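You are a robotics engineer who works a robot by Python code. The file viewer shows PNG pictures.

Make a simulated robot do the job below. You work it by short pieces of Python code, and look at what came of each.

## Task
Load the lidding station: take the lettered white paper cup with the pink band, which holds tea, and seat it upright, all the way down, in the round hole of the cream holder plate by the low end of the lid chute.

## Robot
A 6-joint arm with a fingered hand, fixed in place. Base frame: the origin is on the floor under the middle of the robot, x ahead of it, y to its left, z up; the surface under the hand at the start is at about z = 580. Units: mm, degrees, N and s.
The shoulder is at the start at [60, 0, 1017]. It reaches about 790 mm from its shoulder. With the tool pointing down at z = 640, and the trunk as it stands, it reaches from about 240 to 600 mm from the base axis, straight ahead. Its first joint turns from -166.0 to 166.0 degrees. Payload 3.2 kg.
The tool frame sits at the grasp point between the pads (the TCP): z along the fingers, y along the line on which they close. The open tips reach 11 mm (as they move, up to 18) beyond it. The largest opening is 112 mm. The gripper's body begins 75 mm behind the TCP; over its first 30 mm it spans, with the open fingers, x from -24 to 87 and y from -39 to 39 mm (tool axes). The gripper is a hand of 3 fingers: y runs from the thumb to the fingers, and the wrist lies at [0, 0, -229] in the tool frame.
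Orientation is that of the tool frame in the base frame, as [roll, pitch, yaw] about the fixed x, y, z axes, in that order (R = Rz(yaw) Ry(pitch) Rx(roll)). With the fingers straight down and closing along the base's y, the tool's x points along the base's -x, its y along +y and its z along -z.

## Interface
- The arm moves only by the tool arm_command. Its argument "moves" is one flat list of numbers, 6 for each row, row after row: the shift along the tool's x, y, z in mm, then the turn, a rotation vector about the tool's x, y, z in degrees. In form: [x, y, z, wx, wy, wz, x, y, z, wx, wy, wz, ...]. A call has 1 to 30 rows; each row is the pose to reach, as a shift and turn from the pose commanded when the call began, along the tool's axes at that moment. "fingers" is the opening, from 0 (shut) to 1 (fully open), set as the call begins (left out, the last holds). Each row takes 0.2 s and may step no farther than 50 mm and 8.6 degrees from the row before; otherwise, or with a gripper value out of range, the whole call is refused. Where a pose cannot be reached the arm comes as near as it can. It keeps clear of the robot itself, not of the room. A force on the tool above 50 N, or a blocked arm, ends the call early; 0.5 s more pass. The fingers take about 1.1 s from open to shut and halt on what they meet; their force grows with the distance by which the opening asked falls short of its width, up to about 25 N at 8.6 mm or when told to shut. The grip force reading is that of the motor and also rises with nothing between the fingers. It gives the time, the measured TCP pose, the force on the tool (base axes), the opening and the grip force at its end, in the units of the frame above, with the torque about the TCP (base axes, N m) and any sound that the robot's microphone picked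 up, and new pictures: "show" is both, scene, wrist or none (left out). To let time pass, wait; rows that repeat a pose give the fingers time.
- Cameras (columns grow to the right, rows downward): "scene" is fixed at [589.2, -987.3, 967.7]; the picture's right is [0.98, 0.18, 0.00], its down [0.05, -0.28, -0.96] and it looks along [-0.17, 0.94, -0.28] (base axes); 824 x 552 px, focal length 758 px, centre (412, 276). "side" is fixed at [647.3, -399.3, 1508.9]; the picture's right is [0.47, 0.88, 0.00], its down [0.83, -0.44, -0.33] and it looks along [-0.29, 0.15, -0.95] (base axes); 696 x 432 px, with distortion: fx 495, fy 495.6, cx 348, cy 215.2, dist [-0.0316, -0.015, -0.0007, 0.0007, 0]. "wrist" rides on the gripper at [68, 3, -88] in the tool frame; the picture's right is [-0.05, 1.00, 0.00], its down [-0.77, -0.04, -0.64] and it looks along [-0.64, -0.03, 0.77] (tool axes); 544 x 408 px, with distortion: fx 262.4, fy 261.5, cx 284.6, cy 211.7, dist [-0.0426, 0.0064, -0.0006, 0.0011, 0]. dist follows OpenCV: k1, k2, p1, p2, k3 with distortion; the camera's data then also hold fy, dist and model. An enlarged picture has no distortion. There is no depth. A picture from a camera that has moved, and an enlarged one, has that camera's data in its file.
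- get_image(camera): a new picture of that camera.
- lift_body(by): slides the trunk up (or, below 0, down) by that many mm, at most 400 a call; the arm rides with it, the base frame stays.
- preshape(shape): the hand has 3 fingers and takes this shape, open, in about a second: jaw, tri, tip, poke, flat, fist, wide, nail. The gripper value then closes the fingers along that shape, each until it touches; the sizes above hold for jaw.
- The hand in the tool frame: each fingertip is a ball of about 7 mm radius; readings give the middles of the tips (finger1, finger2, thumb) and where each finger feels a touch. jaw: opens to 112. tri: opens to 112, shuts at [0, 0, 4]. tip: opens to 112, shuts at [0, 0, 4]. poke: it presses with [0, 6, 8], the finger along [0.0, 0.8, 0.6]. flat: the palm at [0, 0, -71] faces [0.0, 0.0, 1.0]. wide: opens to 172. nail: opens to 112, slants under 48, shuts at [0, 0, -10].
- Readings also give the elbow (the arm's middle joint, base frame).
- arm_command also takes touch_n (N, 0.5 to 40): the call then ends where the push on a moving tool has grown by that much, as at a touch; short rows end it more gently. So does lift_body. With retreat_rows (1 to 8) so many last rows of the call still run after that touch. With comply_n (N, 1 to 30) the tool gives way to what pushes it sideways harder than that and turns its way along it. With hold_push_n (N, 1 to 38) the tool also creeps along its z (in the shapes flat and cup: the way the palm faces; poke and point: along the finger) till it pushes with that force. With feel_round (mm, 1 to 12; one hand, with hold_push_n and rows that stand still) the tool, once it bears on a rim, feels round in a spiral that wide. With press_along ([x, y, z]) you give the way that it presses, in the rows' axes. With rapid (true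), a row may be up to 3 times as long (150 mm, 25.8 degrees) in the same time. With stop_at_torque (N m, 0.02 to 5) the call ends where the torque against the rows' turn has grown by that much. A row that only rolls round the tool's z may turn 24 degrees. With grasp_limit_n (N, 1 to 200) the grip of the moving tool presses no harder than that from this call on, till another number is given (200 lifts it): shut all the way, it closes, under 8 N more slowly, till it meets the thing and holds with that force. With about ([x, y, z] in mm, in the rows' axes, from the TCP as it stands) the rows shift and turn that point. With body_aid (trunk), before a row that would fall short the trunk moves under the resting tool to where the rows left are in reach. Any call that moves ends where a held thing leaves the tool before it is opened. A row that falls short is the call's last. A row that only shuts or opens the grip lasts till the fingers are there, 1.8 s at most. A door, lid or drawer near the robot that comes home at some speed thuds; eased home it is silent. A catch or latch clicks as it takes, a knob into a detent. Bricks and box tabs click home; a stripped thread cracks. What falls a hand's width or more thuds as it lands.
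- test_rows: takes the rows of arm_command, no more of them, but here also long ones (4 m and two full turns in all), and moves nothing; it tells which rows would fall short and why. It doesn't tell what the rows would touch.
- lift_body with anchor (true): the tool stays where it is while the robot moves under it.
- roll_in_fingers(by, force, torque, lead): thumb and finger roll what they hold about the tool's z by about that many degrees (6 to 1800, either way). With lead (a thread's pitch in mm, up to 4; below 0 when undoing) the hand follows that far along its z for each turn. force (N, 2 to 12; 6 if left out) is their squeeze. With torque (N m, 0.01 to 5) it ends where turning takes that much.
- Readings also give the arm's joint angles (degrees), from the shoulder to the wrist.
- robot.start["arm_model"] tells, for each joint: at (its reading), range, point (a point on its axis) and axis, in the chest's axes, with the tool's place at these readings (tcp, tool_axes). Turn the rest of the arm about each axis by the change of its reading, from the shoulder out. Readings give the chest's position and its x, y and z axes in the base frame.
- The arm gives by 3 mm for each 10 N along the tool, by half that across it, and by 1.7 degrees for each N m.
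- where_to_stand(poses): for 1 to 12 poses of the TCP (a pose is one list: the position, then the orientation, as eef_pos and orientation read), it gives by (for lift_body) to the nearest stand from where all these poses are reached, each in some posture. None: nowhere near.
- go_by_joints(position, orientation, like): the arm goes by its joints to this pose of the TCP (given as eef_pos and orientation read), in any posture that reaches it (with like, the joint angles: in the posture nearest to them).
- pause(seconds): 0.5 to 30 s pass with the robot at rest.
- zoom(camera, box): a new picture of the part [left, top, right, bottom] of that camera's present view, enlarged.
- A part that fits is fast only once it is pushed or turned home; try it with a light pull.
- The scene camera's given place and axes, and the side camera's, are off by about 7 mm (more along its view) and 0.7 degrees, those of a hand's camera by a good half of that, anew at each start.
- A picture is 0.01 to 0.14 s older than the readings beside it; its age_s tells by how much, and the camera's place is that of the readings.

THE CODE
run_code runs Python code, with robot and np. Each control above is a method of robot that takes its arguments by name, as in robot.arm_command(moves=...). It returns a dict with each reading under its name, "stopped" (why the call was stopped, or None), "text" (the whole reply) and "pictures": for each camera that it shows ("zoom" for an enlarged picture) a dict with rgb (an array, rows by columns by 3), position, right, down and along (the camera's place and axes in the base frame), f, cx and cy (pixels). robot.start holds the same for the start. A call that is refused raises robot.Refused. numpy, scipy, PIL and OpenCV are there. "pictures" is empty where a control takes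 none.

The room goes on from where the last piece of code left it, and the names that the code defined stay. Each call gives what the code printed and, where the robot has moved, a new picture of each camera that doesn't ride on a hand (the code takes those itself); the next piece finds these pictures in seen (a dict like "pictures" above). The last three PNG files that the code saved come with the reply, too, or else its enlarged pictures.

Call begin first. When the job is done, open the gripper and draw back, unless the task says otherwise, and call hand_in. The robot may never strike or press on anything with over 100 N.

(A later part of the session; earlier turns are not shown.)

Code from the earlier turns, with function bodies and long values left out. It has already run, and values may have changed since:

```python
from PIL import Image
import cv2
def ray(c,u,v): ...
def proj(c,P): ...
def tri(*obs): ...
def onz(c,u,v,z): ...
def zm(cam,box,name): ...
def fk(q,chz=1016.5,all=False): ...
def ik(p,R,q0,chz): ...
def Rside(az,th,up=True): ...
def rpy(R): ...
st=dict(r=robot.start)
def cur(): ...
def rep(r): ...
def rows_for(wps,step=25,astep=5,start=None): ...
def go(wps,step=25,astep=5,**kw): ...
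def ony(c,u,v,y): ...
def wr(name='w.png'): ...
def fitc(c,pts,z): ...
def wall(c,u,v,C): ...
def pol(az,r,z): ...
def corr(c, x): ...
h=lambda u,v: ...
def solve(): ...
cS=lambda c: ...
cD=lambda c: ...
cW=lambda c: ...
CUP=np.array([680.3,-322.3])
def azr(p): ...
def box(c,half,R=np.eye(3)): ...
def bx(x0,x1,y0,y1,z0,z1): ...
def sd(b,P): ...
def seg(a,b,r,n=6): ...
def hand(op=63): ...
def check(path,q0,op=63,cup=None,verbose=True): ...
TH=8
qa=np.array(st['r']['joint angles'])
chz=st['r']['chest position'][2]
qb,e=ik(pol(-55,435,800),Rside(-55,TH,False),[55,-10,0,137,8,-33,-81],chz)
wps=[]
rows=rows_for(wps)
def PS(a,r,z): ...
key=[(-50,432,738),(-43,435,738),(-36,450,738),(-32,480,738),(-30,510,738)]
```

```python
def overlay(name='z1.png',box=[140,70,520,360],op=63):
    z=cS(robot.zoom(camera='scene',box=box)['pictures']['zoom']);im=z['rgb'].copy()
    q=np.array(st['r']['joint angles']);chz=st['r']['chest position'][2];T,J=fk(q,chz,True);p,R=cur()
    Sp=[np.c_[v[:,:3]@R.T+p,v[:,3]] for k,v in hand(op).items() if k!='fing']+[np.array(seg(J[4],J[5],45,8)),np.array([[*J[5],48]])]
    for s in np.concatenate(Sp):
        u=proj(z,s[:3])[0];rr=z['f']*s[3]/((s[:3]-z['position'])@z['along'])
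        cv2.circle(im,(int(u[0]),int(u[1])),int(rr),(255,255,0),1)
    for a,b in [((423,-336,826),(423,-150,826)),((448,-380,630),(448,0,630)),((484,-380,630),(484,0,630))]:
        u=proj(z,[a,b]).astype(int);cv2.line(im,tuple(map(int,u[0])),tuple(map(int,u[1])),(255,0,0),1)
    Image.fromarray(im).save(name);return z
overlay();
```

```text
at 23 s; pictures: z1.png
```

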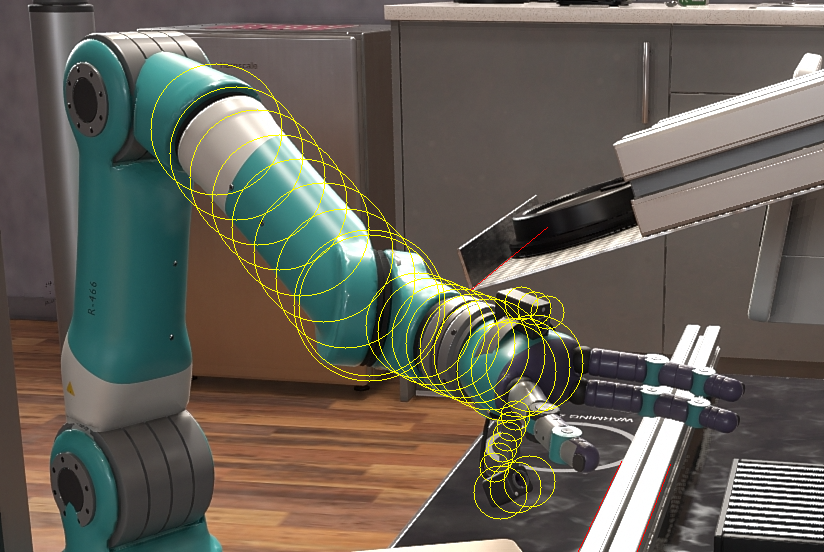

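```python
AZ=-27.456
key=[(-28.5,545,732),(AZ,575,724),(AZ,605,722),(AZ,630,706)]
check([(*PS(*k),st['r']['chest position'][2]) for k in key],st['r']['joint angles'])
go([PS(*k) for k in key],step=8,astep=2.5,touch_n=6)
print(PS(*key[-1])[0])
overlay(box=[260,130,720,470]);W5=wr()
```

```text
[ 539.  -260.1  732. ] 595.5 q [ 28.4   9.6 114.3   7.8 -30.  -82.5] e0.0 cam/cross:23
[ 570.2 -265.1  724. ] 595.5 q [ 27.4  15.5 107.9   7.6 -29.4 -82.6] e0.0 cam/cross:15
[ 596.9 -278.9  722. ] 595.5 q [ 27.4  20.9 100.1   6.9 -26.7 -83.3] e0.0 cam/cross:16 wrist/chute:26
[ 619.  -290.5  706. ] 595.5 q [ 27.4  26.6  94.7   7.  -27.  -83.3] e0.0 cam/cross:21
pos [615.2, -292.4, 706.2] ori [179.9, 82.0, 152.4] F [0.4, 0.0, -0.2] T [0.01, -0.01, 0.02] grip 112.0 0.1 q [27.9, 26.2, 0.0, 95.3, 6.1, -27.2, -82.4] chz 595.5 stop None
[ 619.  -290.5  706. ]
at 28 s; pictures: scene, side, z1.png, w.png
```

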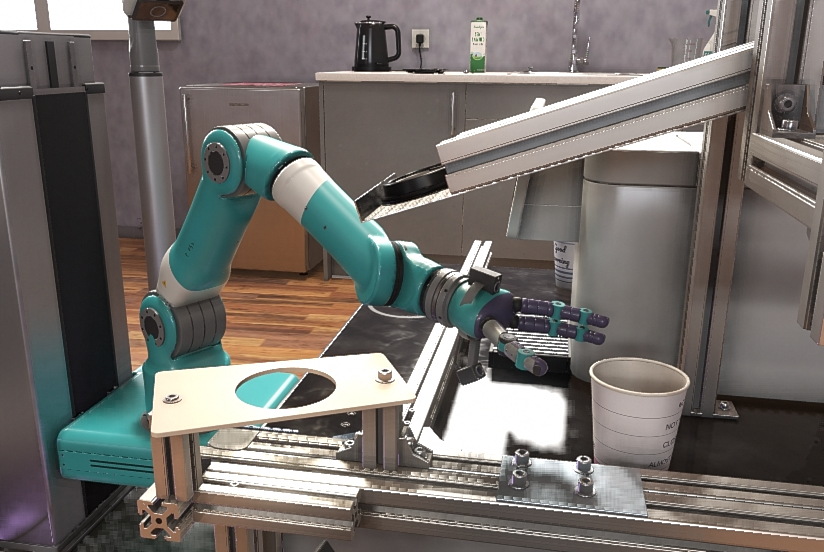

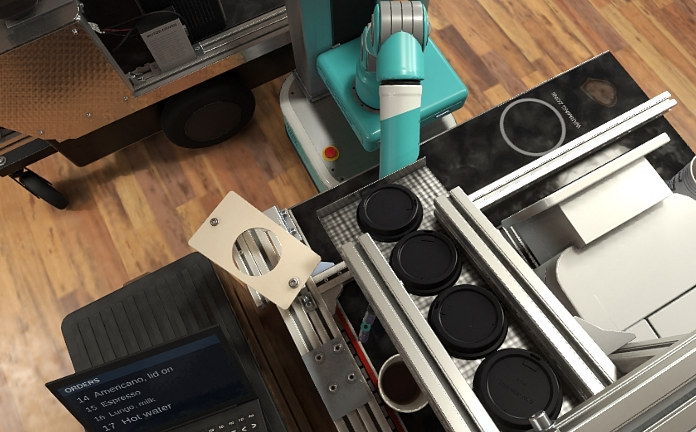

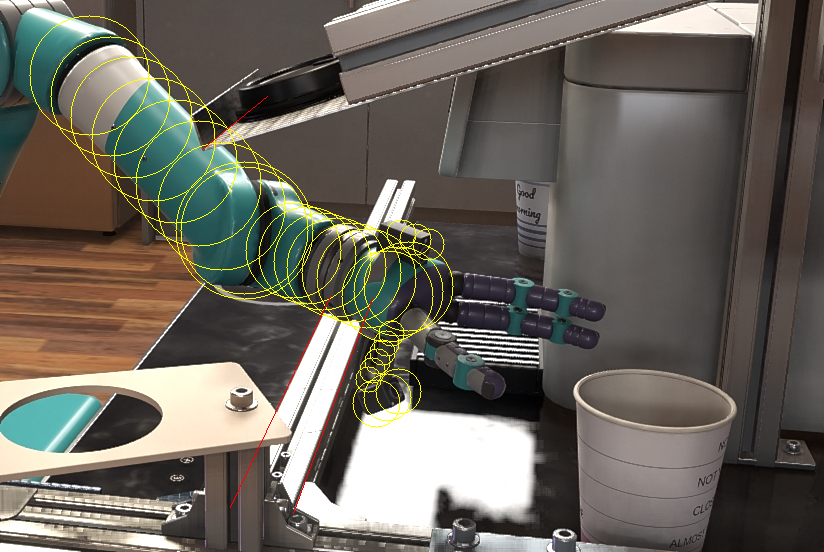

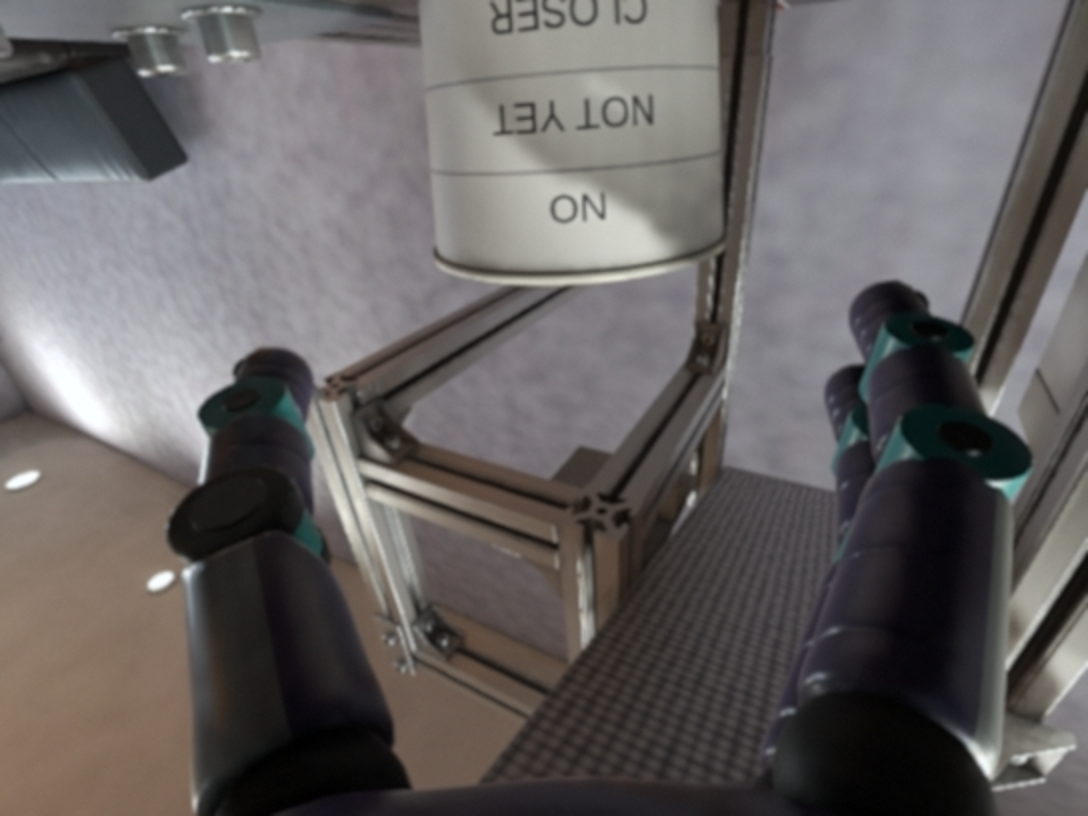

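```python
for u,v in [(419,10),(426,92),(434,175),(438,245),(720,10),(721,66),(723,152),(724,235)]:
    print((u,v),np.array(wall(cW(W5),u/2,v/2,CUP)))
o,d=ray(cW(W5),575/2,284/2);t=(np.linalg.norm(CUP-o[:2])-44)/np.linalg.norm(d[:2]);print('rim near',o+t*d)
key=[(AZ,650,690),(AZ,670,676)]
check([(*PS(*k),st['r']['chest position'][2]) for k in key]+[(*PS(AZ,697,674),595.5),(*PS(AZ,697,684),595.5)],st['r']['joint angles'])
go([PS(*k) for k in key],step=6,astep=2.5,touch_n=4)
print(PS(*key[-1])[0])
W6=wr()
```

```text
(419, 10) [635.4  38.5]
(426, 92) [652.7  39.7]
(434, 175) [672.3  40.9]
(438, 245) [690.8  42.9]
(720, 10) [638.8 -35.9]
(721, 66) [650.4 -37.2]
(723, 152) [670.1 -39.6]
(724, 235) [691.5 -41.9]
rim near [ 640.3 -303.9  694.1]
[ 636.8 -299.7  690. ] 595.5 q [ 27.4  31.5  90.1   7.1 -27.4 -83.2] e0.0 
[ 654.5 -308.9  676. ] 595.5 q [ 27.4  36.3  84.8   6.9 -26.7 -83.3] e0.0 fing/bolts:27 cam/table:18 wrist/cross:29
[ 678.5 -321.4  674. ] 595.5 q [ 27.4  41.8  75.1   5.6 -21.8 -84.6] e0.0 fing/bolts:23 cam/table:16 wrist/cross:27 fore/cross:30
[ 678.5 -321.4  684. ] 595.5 q [ 27.4  41.   74.1   5.1 -19.9 -85.1] e0.0 cam/table:26 fore/chute:27
pos [654.6, -308.7, 677.1] ori [180.0, 82.0, 152.4] F [-1.2, 0.2, -0.6] T [0.01, -0.01, 0.0] grip 112.0 0.1 q [27.3, 36.2, 0.0, 84.8, 7.4, -26.7, -83.7] chz 595.5 stop None
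[ 654.5 -308.9  676. ]
at 31 s; pictures: scene, side, w.png
```

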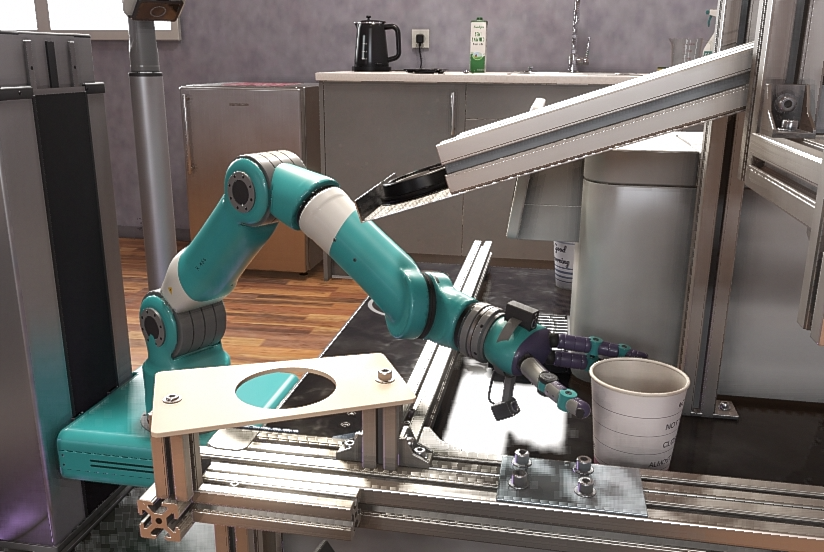

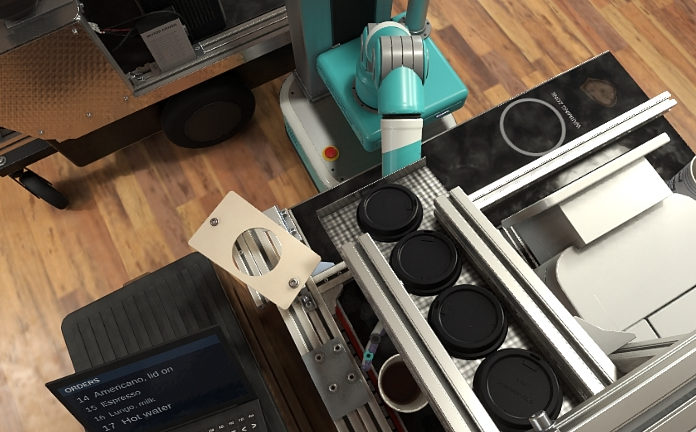

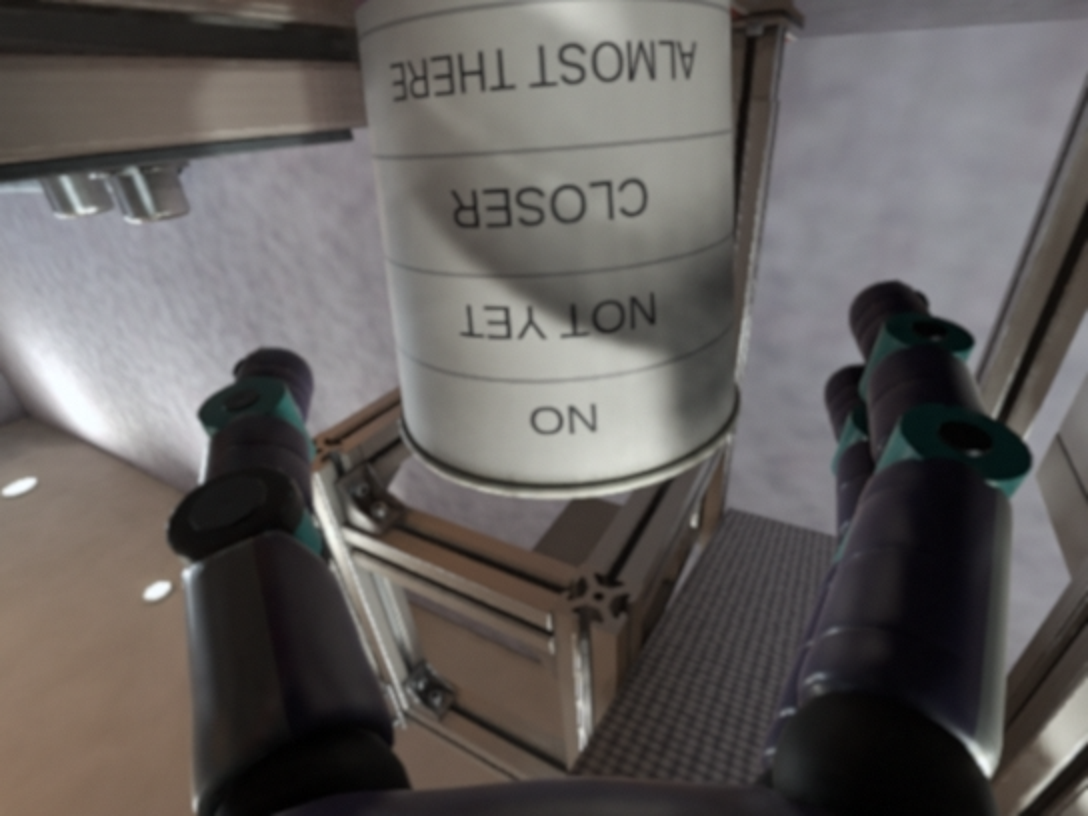

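```python
go([PS(AZ-0.05,695,674.5)],step=5,astep=2.5,touch_n=3)
print(PS(AZ-0.05,695,674.5)[0])
r=rep(robot.arm_command(moves=[0]*12,fingers=0.88,grasp_limit_n=6))
print(r['text'])
zg=zm('scene',[545,330,735,457],'z1.png')
zg2=zm('side',[346,346,462,418],'z2.png')
W7=wr()
```

```text
pos [677.4, -321.7, 673.9] ori [-179.9, 82.1, 152.6] F [0.5, 0.3, 0.2] T [-0.01, -0.02, 0.0] grip 112.0 0.0 q [27.3, 41.5, 0.0, 75.4, 6.1, -22.0, -85.0] chz 595.5 stop None
[ 676.4 -321.   674.5]
pos [677.2, -321.6, 674.2] ori [-179.9, 82.0, 152.5] F [0.8, 0.2, -0.3] T [-0.02, -0.02, -0.01] grip 96.9 0.1 q [27.3, 41.5, 0.0, 75.5, 6.1, -22.0, -84.9] chz 595.5 stop None
clock: 34.0
eef_pos: [677.2, -321.6, 674.2]
orientation: [-179.9, 82.0, 152.5]
wrist_force: [0.8, 0.2, -0.3]
mean force: [-0.02, -0.1, 0.13]
ft_torque: [-0.02, -0.02, -0.01]
grip_width: 96.9
grip_force: 0.1
shape: jaw
fingertips: [[9.9, 55.8, 3.7], [-10.3, 55.9, 4.6], [-0.4, -57.0, 2.8]]
joint angles: [27.3, 41.5, 0.0, 75.5, 6.1, -22.0, -84.9]
elbow: [255.9, -99.5, 792.7]
joints allow a turn about the tool's z of: [260.0, -90.0]
trunk travel left (down, up): [-78.0, 512.0]
chest position: [0.3, -0.2, 595.5]
chest axes: [[1.0, 0.0, 0.0], [0.0, 1.0, 0.0], [0.0, 0.0, 1.0]]
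at 34 s; pictures: scene, side, z1.png, z2.png, w.png
```

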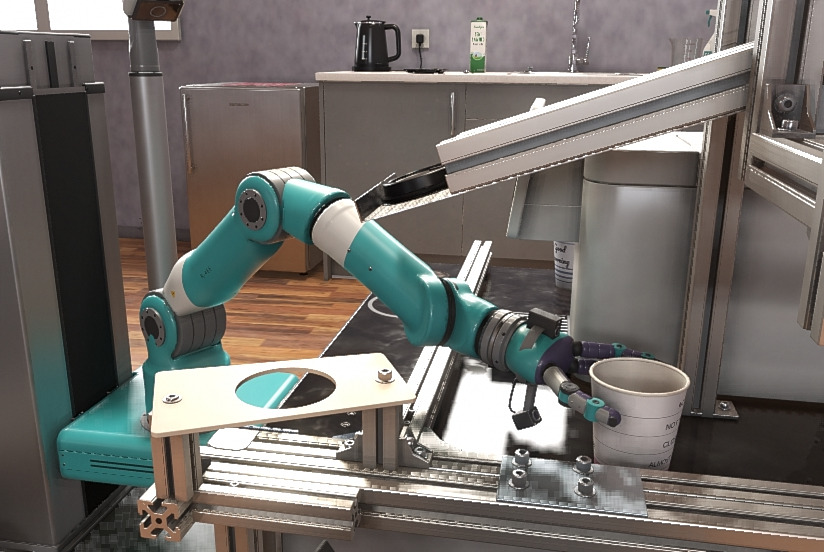

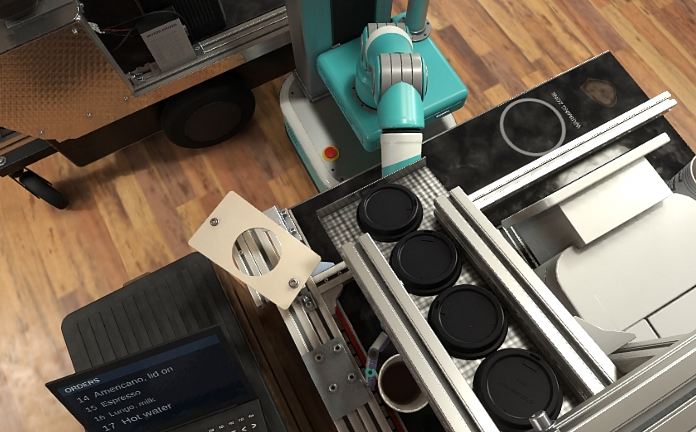

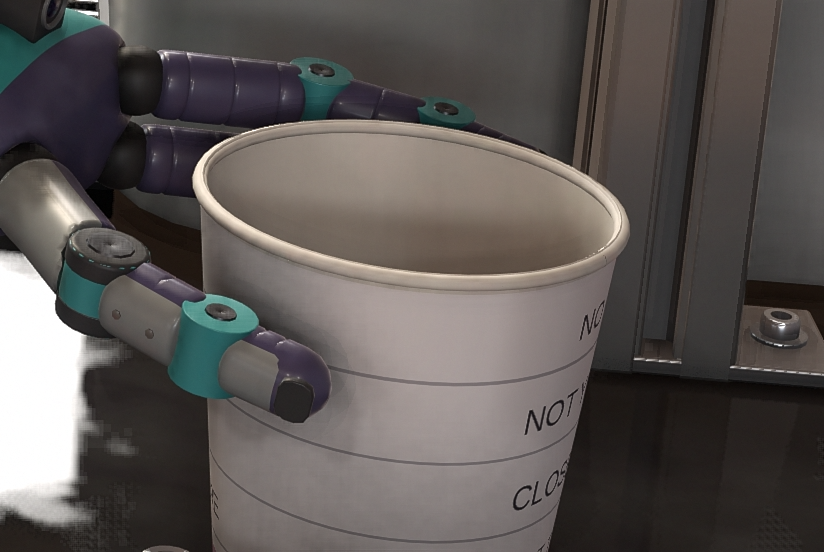

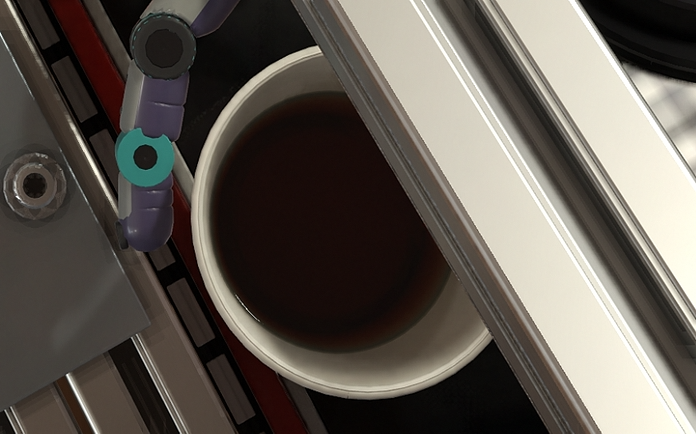

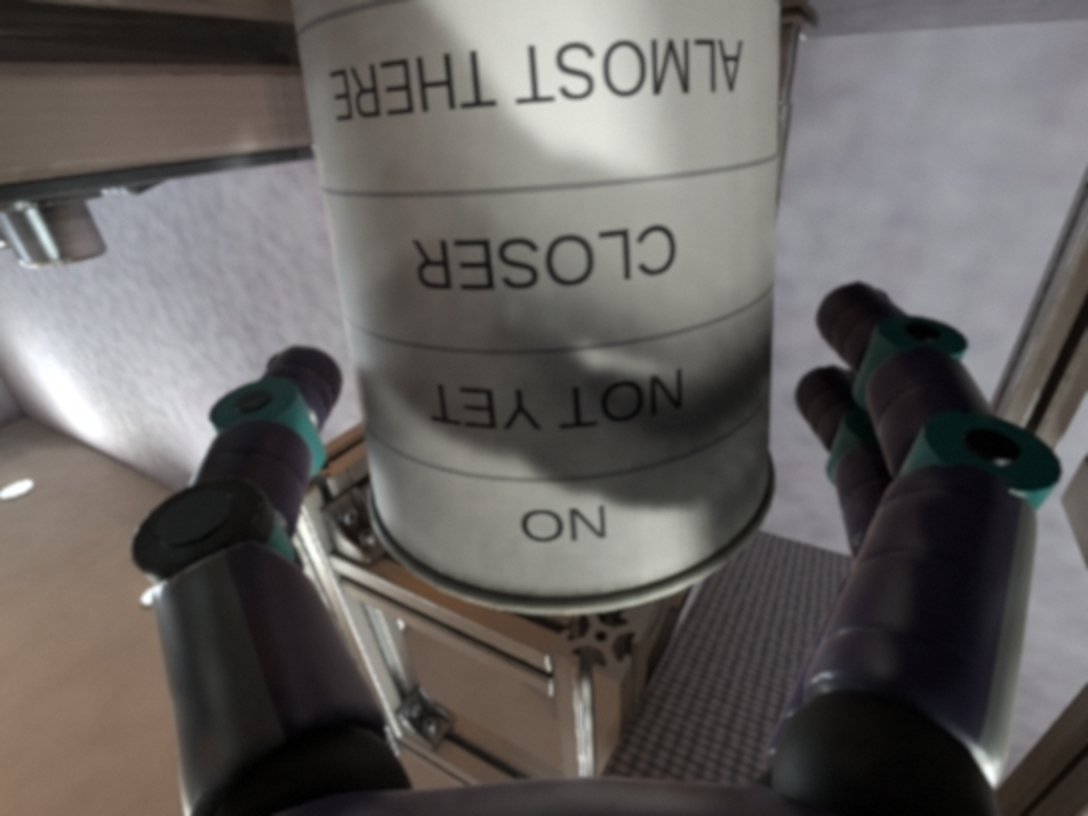

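```python
r=rep(robot.arm_command(moves=[0]*18,fingers=0.0,grasp_limit_n=6))
r=rep(robot.pause(seconds=1.0));print(r['text'])
zg=zm('scene',[545,330,735,457],'z1.png')
zg2=zm('side',[346,346,462,418],'z2.png')
W8=wr()
```

```text
pos [677.2, -321.5, 674.2] ori [-180.0, 82.0, 152.6] F [0.0, -0.7, 0.6] T [0.01, -0.02, -0.01] grip 71.7 6.3 q [27.3, 41.5, 0.0, 75.5, 6.1, -22.1, -84.9] chz 595.5 stop None
pos [677.2, -321.5, 674.2] ori [-179.9, 81.9, 152.5] F [0.2, 0.8, -0.2] T [0.01, -0.02, 0.0] grip 70.3 5.8 q [27.3, 41.5, 0.0, 75.5, 6.1, -22.0, -84.9] chz 595.5 stop None
clock: 36.7
eef_pos: [677.2, -321.5, 674.2]
orientation: [-179.9, 81.9, 152.5]
wrist_force: [0.2, 0.8, -0.2]
mean force: [0.04, 0.49, -0.21]
ft_torque: [0.01, -0.02, 0.0]
grip_width: 70.3
grip_force: 5.8
shape: jaw
fingertips: [[9.6, 39.4, 4.4], [-9.9, 41.4, 4.4], [-0.8, -44.8, 3.5]]
touch: [[9.0, 34.4, 5.3], [-10.1, 36.3, 4.9], [-0.2, -38.9, 0.1]]
joint angles: [27.3, 41.5, 0.0, 75.5, 6.1, -22.0, -84.9]
elbow: [255.9, -99.5, 792.7]
trunk travel left (down, up): [-78.0, 512.0]
chest position: [0.3, -0.2, 595.5]
chest axes: [[1.0, 0.0, 0.0], [0.0, 1.0, 0.0], [0.0, 0.0, 1.0]]
at 37 s; pictures: scene, side, z1.png, z2.png, w.png
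```

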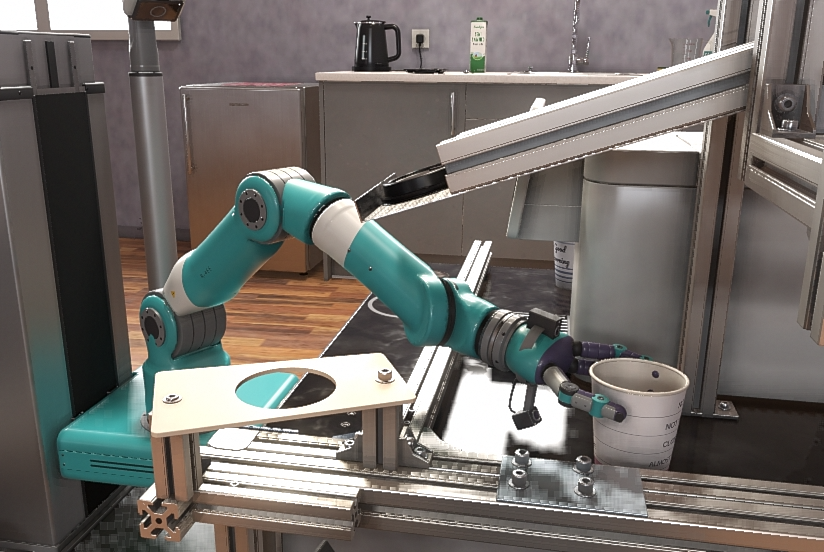

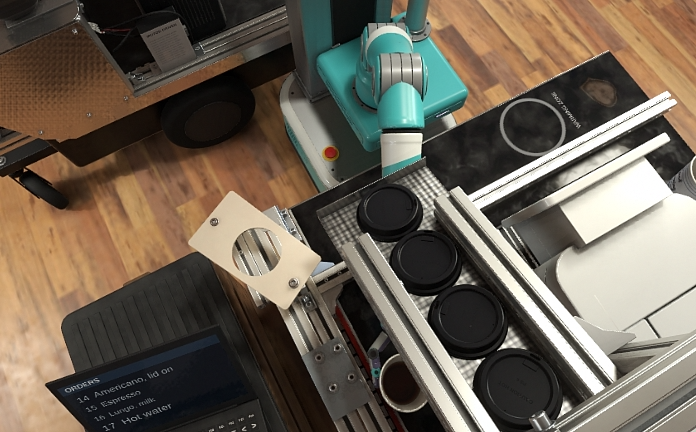

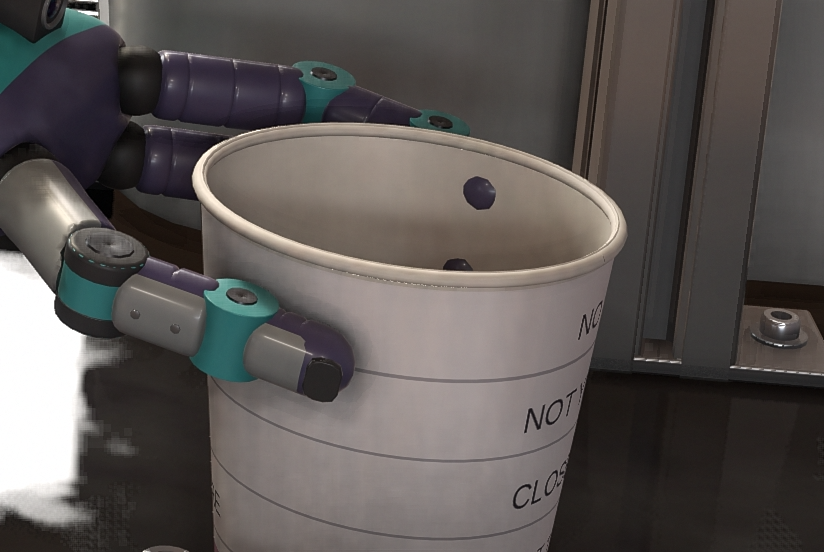

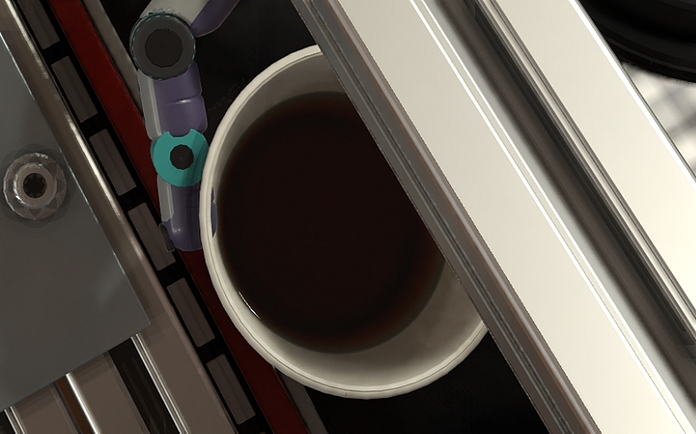

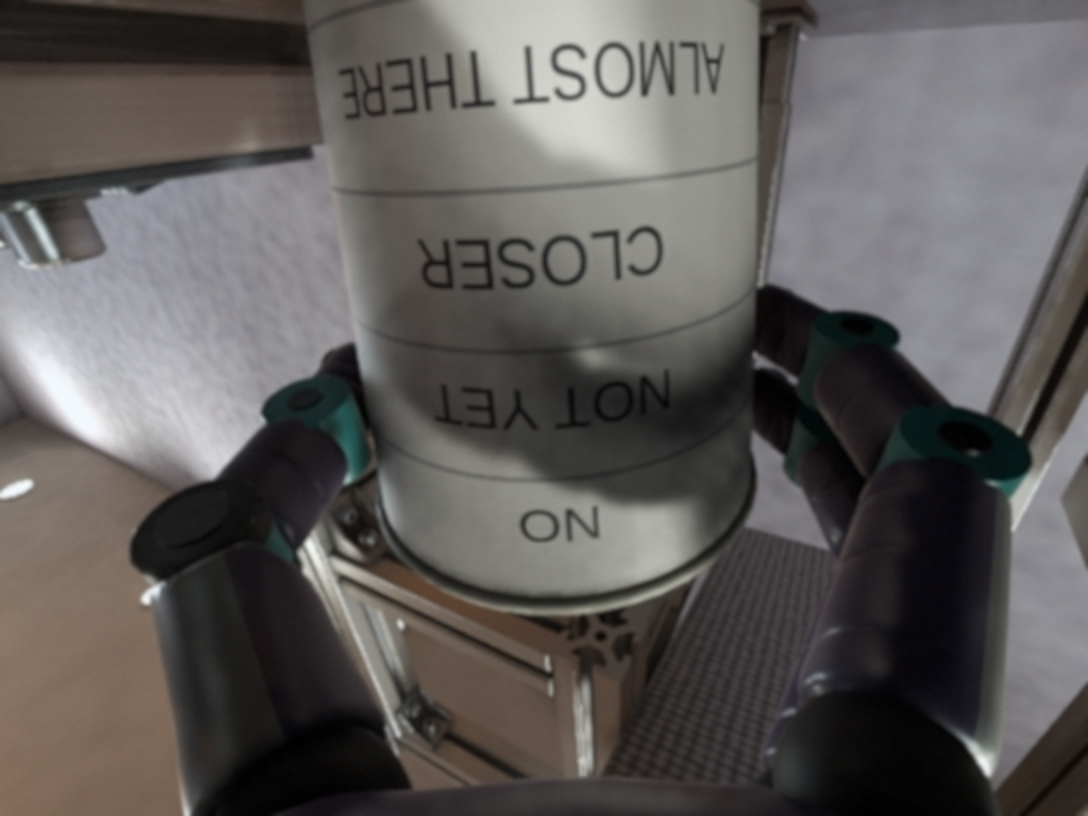

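```python
r=rep(robot.arm_command(moves=[0]*18,fingers=0.0,grasp_limit_n=4.5))
r=rep(robot.pause(seconds=1.0));print(r['fingertips'],r.get('touch'),r.get('mean force'))
r=rep(robot.pause(seconds=1.5));print(r['fingertips'],r.get('touch'),r.get('mean force'))
zg2=zm('side',[346,346,462,418],'z2.png')
```

```text
pos [677.2, -321.5, 674.2] ori [-179.9, 82.0, 152.6] F [0.5, 0.4, 0.0] T [-0.01, 0.01, 0.0] grip 69.1 4.6 q [27.3, 41.5, 0.0, 75.5, 6.2, -22.0, -85.0] chz 595.5 stop None
pos [677.2, -321.5, 674.2] ori [-179.9, 82.0, 152.6] F [0.0, 0.6, 0.4] T [-0.03, 0.0, 0.0] grip 69.0 4.3 q [27.3, 41.5, 0.0, 75.5, 6.1, -22.0, -85.0] chz 595.5 stop None
[[9.6, 39.4, 4.4], [-9.9, 41.4, 4.4], [-0.9, -45.2, 3.2]] [[8.9, 33.9, 5.0], [-9.5, 36.0, 4.7], [0.5, -40.1, -0.5]] [0.18, 0.4, -0.05]
pos [677.2, -321.5, 674.2] ori [-179.8, 82.0, 152.6] F [-0.1, -0.2, -0.6] T [-0.01, 0.01, -0.01] grip 69.0 5.1 q [27.3, 41.5, 0.0, 75.5, 6.1, -22.0, -85.0] chz 595.5 stop None
[[9.6, 39.4, 4.4], [-9.9, 41.4, 4.4], [-0.9, -45.2, 3.2]] [[9.4, 34.4, 5.2], [-10.1, 36.4, 5.2], [-1.2, -39.6, -0.6]] [0.0, 0.34, 0.04]
at 40 s; pictures: scene, side, z2.png
```

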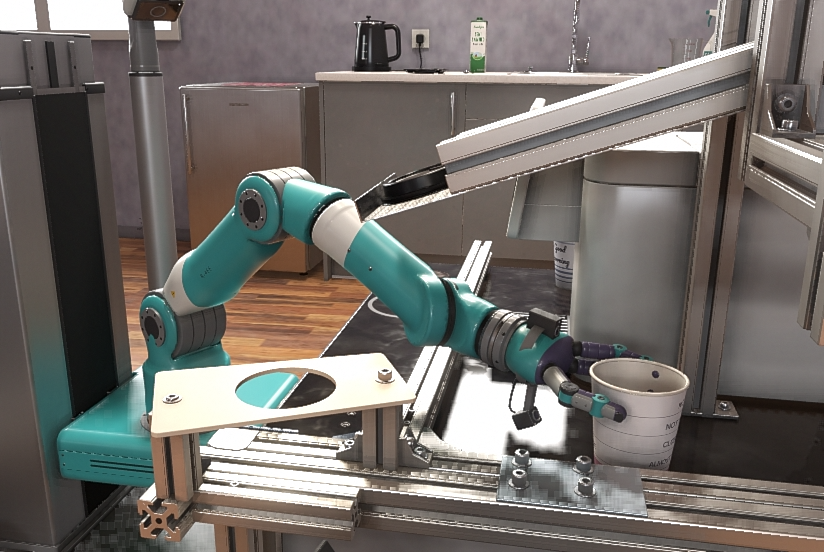

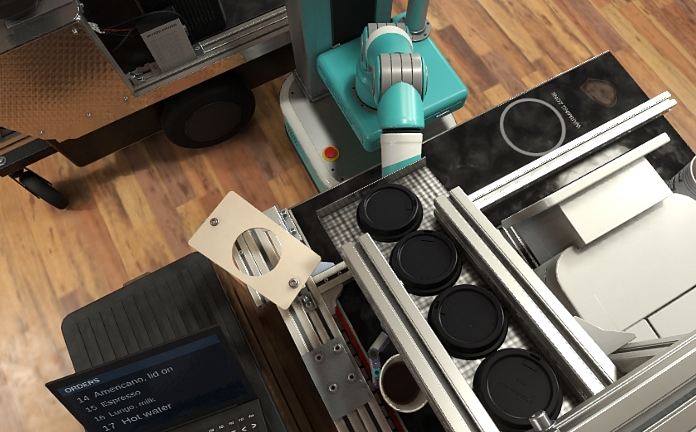

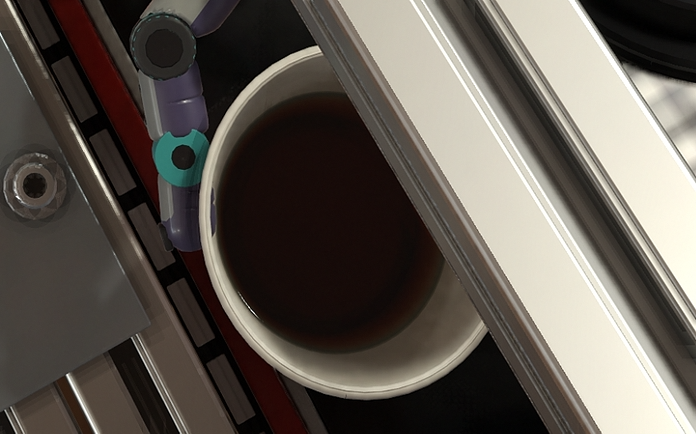

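```python
p,R=cur()
go([(p+[-2,1,11],R)],step=2.5)
r=rep(robot.pause(seconds=1.0));print(r['fingertips'],r.get('touch'),r.get('mean force'))
zg=zm('scene',[545,330,735,457],'z1.png')
zg2=zm('side',[346,346,462,418],'z2.png')
W9=wr()
```

```text
pos [675.6, -320.5, 684.0] ori [-179.8, 82.0, 152.7] F [-0.3, 0.0, -1.6] T [0.01, -0.04, 0.0] grip 68.7 4.3 q [27.4, 40.3, 0.0, 75.3, 5.5, -20.4, -85.2] chz 595.5 stop None
pos [675.6, -320.5, 683.8] ori [179.9, 81.9, 152.4] F [0.5, -1.1, -1.5] T [0.03, 0.0, 0.01] grip 68.7 4.9 q [27.4, 40.3, 0.0, 75.3, 5.6, -20.4, -85.2] chz 595.5 stop None
[[9.6, 39.4, 4.4], [-9.9, 41.4, 4.4], [0.5, -45.9, 4.4]] [[8.9, 33.8, 5.0], [-9.8, 35.8, 4.3], [-0.4, -39.6, -1.6]] [0.0, 0.19, -1.52]
at 42 s; pictures: scene, side, z1.png, z2.png, w.png
```

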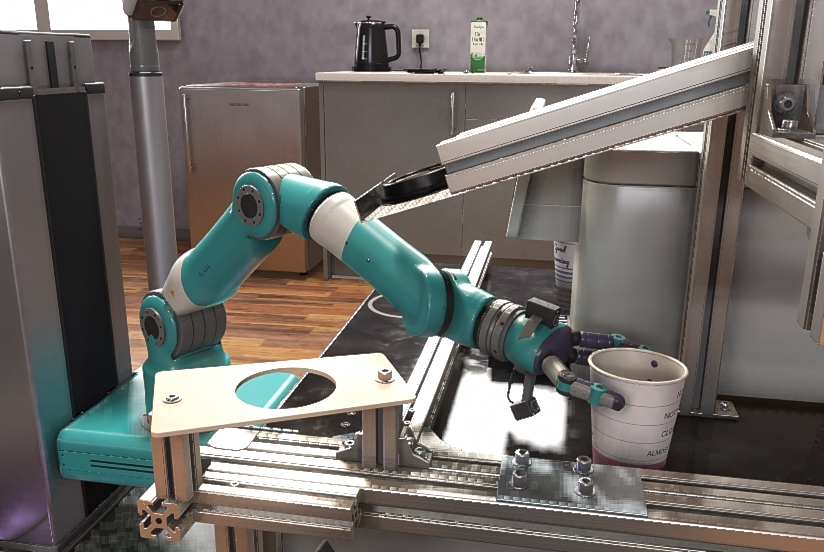

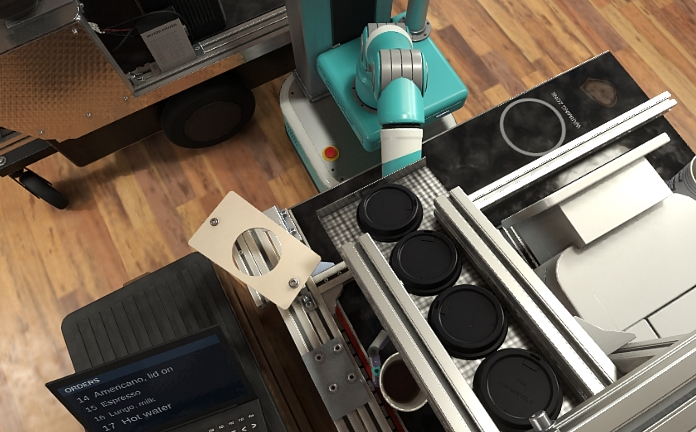

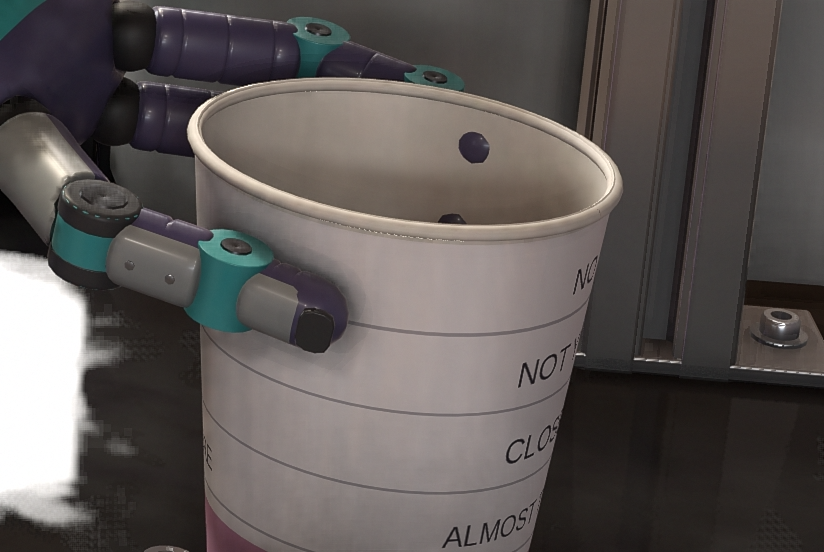

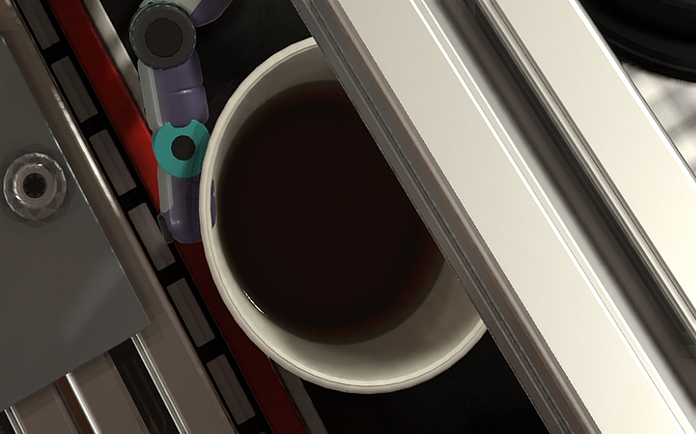

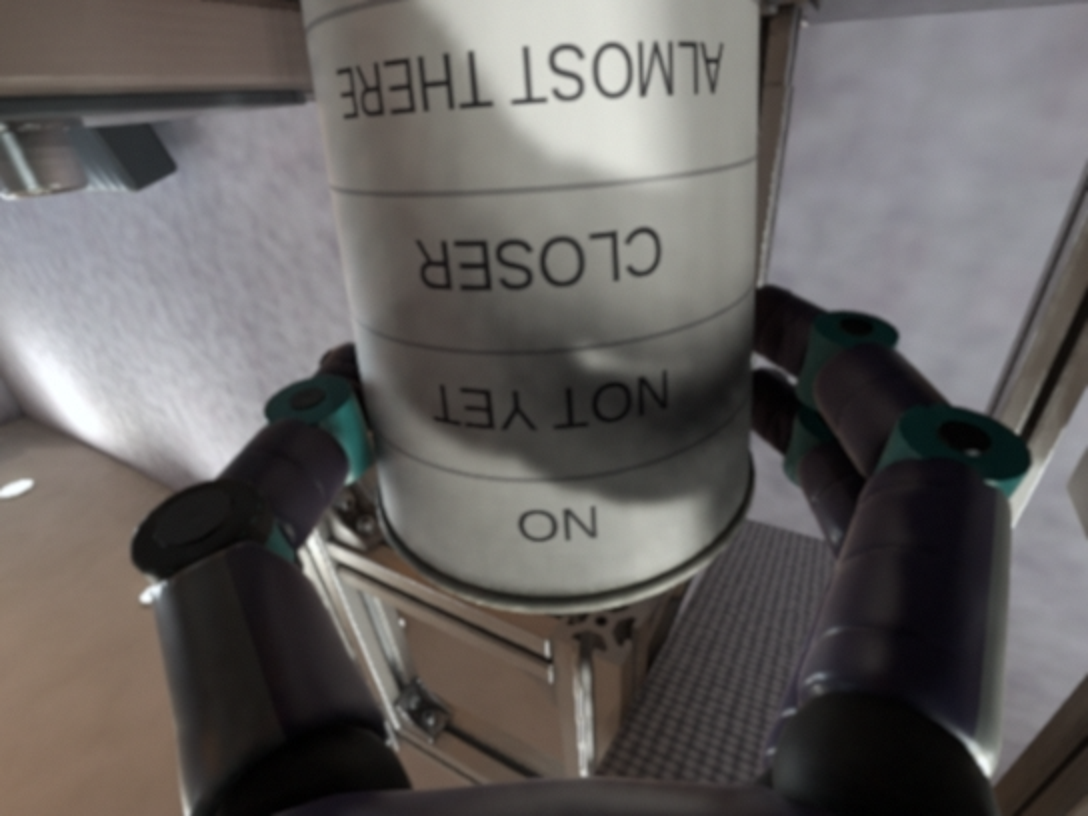

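```python
key=[(AZ,665,697),(AZ,632,713),(AZ,605,723),(AZ,575,730),(-28.2,550,738)]
check([(*PS(*k),st['r']['chest position'][2]) for k in key],st['r']['joint angles'],op=46,cup=16.5)
go([PS(*k) for k in key],step=6.5,astep=2.5,touch_n=4)
print(PS(*key[-1])[0])
r=rep(robot.pause(seconds=0.7));print(r['fingertips'],r.get('touch'),r.get('mean force'))
zg=zm('scene',[340,190,640,420],'z1.png')
```

```text
[ 650.1 -306.6  697. ] 595.5 q [ 27.4  33.7  84.5   6.1 -23.4 -84.2] e0.0 fore/chute:25 CUP/table:22
[ 620.8 -291.4  713. ] 595.5 q [ 27.4  26.4  93.3   6.5 -25.2 -83.7] e0.0 cam/cross:26 fore/chute:25
[ 596.9 -278.9  723. ] 595.5 q [ 27.4  20.9 100.    6.8 -26.5 -83.4] e0.0 cam/cross:17 wrist/chute:25 fore/chute:29
[ 570.2 -265.1  730. ] 595.5 q [ 27.4  15.  107.1   7.3 -28.  -83. ] e0.0 cam/cross:21 wrist/chute:29
[ 544.7 -259.9  738. ] 595.5 q [ 28.1  10.  112.3   7.3 -28.2 -83. ] e0.0 cam/cross:29
pos [543.9, -258.3, 736.9] ori [179.9, 82.2, 151.9] F [-0.6, 0.2, -1.5] T [0.02, -0.02, 0.02] grip 66.9 4.5 q [28.1, 9.8, 0.0, 112.9, 7.0, -28.6, -82.5] chz 595.5 stop None
[ 544.7 -259.9  738. ]
pos [544.1, -258.3, 736.9] ori [179.9, 82.1, 151.9] F [1.4, -0.4, -1.9] T [0.01, 0.0, 0.01] grip 66.9 4.3 q [28.1, 9.8, 0.0, 112.8, 7.1, -28.5, -82.6] chz 595.5 stop None
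[[10.7, 38.2, 4.2], [-9.5, 39.8, 3.9], [0.7, -46.4, 2.1]] [[8.3, 32.9, 3.5], [-10.4, 34.5, 3.3], [-1.2, -39.9, 1.4]] [-0.2, 0.14, -1.28]
at 50 s; pictures: scene, side, z1.png
```

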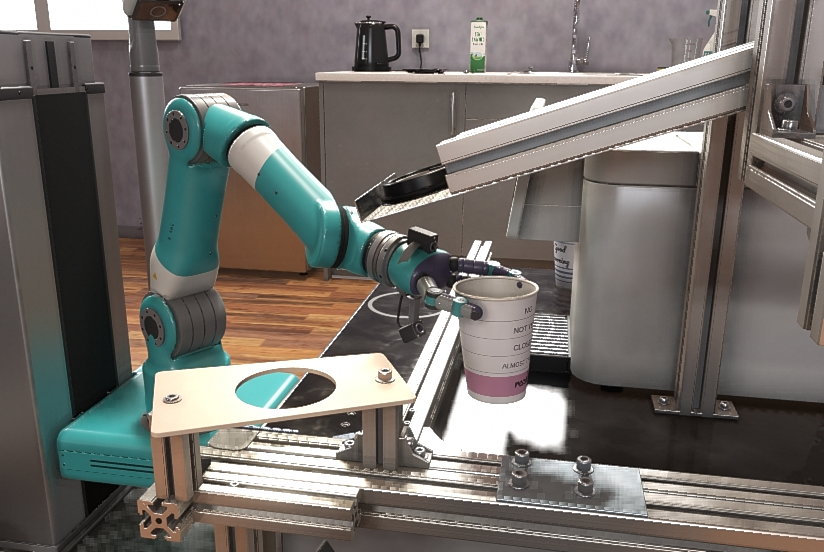

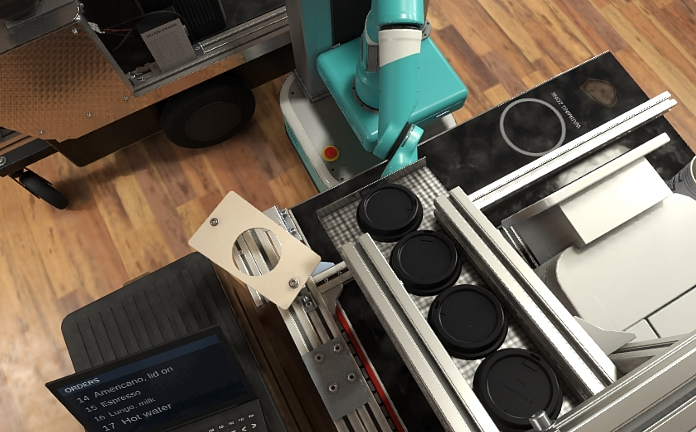

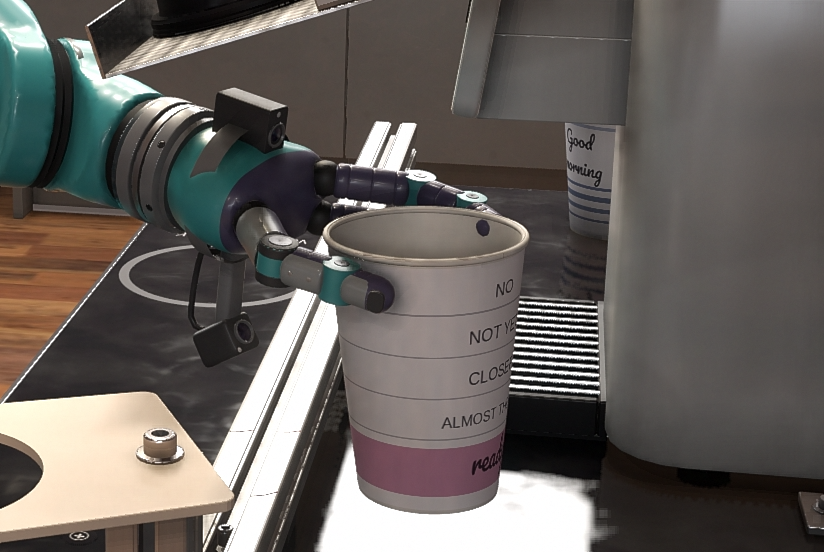

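```python
p,R=cur();Cc=p+R@[0,-2,3]
print('centre',Cc)
for z in (638,642,646): print(z,fitc(cS(zg),[(357,487),(368,500),(395,510),(432,513),(470,510),(490,502),(498,490)],z)[0])
for z in (750,753,756): print(z,fitc(cS(zg),[(323,234),(350,215),(420,206),(490,212),(529,235),(505,258),(440,267),(370,260)],z)[0])
key=[(-30,510,742),(-32,480,742),(-36,450,742),(-40,438,742)]
check([(*PS(*k),st['r']['chest position'][2]) for k in key],st['r']['joint angles'],op=46,cup=16.5)
go([PS(*k) for k in key],step=6.5,astep=1.0,touch_n=4)
print(PS(*key[-1])[0])
r=rep(robot.pause(seconds=0.7));print(r['fingertips'],r.get('touch'),r.get('mean force'))
```

```text
centre [ 545.8 -261.5  736.5]
638 [ 546.3 -264.2   31.1]
642 [ 546.8 -273.    30.7]
646 [ 547.4 -281.9   30.3]
750 [ 543.2 -264.5   43.4]
753 [ 543.8 -274.5   42.8]
756 [ 544.5 -284.5   42.2]
[ 501.7 -255.   742. ] 595.5 q [ 29.9   2.5 120.9   7.7 -29.5 -82.6] e0.0 block/chute:22 CUP/cross:16
[ 467.1 -254.4  742. ] 595.5 q [ 31.9  -3.  127.2   7.9 -30.3 -82.4] e0.0 CUP/cross:16
[ 424.1 -264.5  742. ] 595.5 q [ 35.9  -8.7 133.    8.  -30.4 -82.4] e0.0 CUP/cross:16
[ 395.5 -281.5  742. ] 595.5 q [ 39.9 -11.1 135.2   7.9 -30.2 -82.5] e0.0 
pos [396.3, -280.5, 744.3] ori [179.9, 82.1, 139.5] F [-0.1, 0.2, -1.7] T [0.0, 0.02, 0.0] grip 67.1 3.7 q [39.6, -11.2, 0.0, 135.0, 9.2, -30.3, -83.6] chz 595.5 stop None
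[ 395.5 -281.5  742. ]
pos [396.2, -280.8, 744.1] ori [179.6, 82.1, 139.4] F [0.0, -0.2, -2.2] T [-0.02, 0.02, 0.01] grip 67.1 4.3 q [39.6, -11.1, 0.0, 135.1, 9.2, -30.3, -83.5] chz 595.5 stop None
[[10.7, 38.2, 4.2], [-9.5, 39.8, 3.9], [0.7, -46.4, 2.1]] [[9.2, 33.2, 4.1], [-11.3, 34.7, 3.8], [-1.1, -40.3, 0.9]] [-0.04, 0.24, -1.79]
at 57 s; pictures: scene, side
```

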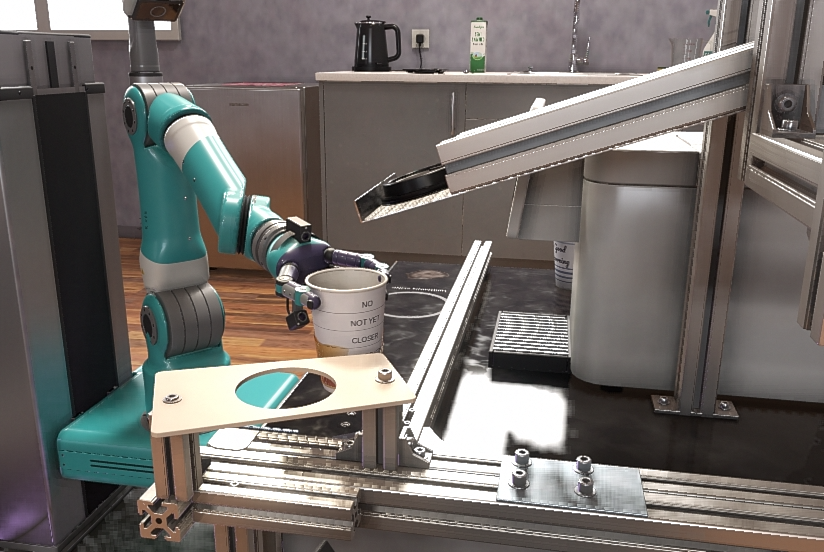

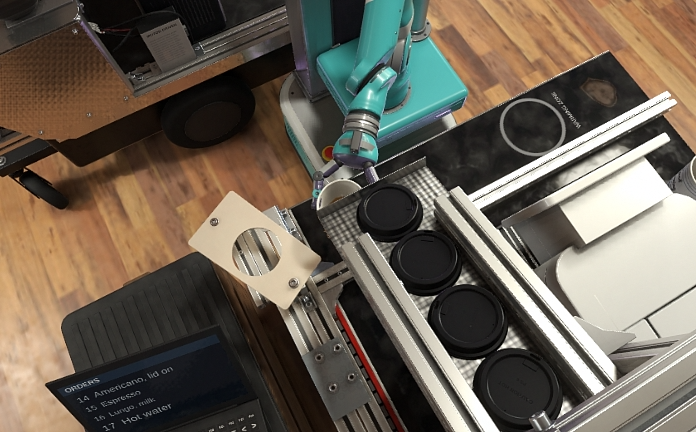

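```python
key=[(-45,432,750),(-51,430,762)]
chz=st['r']['chest position'][2]
check([(*PS(*k),chz) for k in key]+[(*PS(-51,430,822),chz+60),(*PS(-53.6,450,822),chz+60),(*PS(-54,490,822),chz+60),(*PS(-53.6,543,822),chz+60)],st['r']['joint angles'],op=46,cup=14)
go([PS(*k) for k in key],step=6.5,astep=1.0,touch_n=4)
print(PS(*key[-1])[0])
rep(robot.lift_body(by=60,touch_n=5))
r=rep(robot.pause(seconds=0.7));print(r['fingertips'],r.get('touch'),r.get('mean force'))
za=zm('scene',[170,160,440,420],'z1.png')
zb=zm('side',[240,130,380,260],'z2.png')
```

```text
[ 365.5 -305.5  750. ] 595.5 q [ 44.9 -13.1 135.    7.3 -27.7 -83.2] e0.0 
[ 330.6 -334.2  762. ] 595.5 q [ 50.9 -14.6 133.4   6.4 -24.1 -84.2] e0.0 CUP/plate:24
[ 330.6 -334.2  822. ] 655.5 q [ 50.9 -14.6 133.4   6.4 -24.1 -84.2] e0.0 
[ 327.  -362.2  822. ] 655.5 q [ 53.5 -10.5 129.9   6.5 -24.7 -84. ] e0.0 CUP/plate:19
[ 348.  -396.4  822. ] 655.5 q [ 53.9  -2.8 122.2   6.5 -24.8 -83.9] e0.0 CUP/plate:18
[ 382.2 -437.1  822. ] 655.5 q [ 53.5   6.9 110.7   5.9 -22.7 -84.4] e0.0 fing/chute:29 CUP/plate:18
pos [328.6, -335.3, 759.8] ori [178.6, 82.0, 127.5] F [-0.7, 0.5, -1.4] T [0.0, -0.04, 0.04] grip 67.1 4.0 q [51.4, -14.5, 0.0, 134.0, 5.5, -24.8, -82.9] chz 595.5 stop None
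[ 330.6 -334.2  762. ]
pos [329.9, -334.8, 819.3] ori [178.5, 82.0, 127.4] F [-0.5, 0.2, -1.2] T [-0.02, 0.02, 0.01] grip 67.1 3.9 q [51.4, -14.4, 0.0, 133.8, 5.7, -24.9, -83.0] chz 654.4 stop None
pos [329.9, -334.9, 819.6] ori [178.7, 82.0, 127.4] F [-0.6, -0.1, -2.2] T [-0.03, -0.01, -0.01] grip 67.1 4.4 q [51.4, -14.4, 0.0, 133.8, 5.6, -24.8, -83.0] chz 654.4 stop None
[[10.7, 38.2, 4.2], [-9.5, 39.8, 3.9], [0.7, -46.4, 2.1]] [[9.5, 32.9, 4.8], [-12.7, 34.8, 4.1], [-1.2, -40.0, 0.8]] [0.09, -0.19, -1.64]
at 69 s; pictures: scene, side, z1.png, z2.png
```

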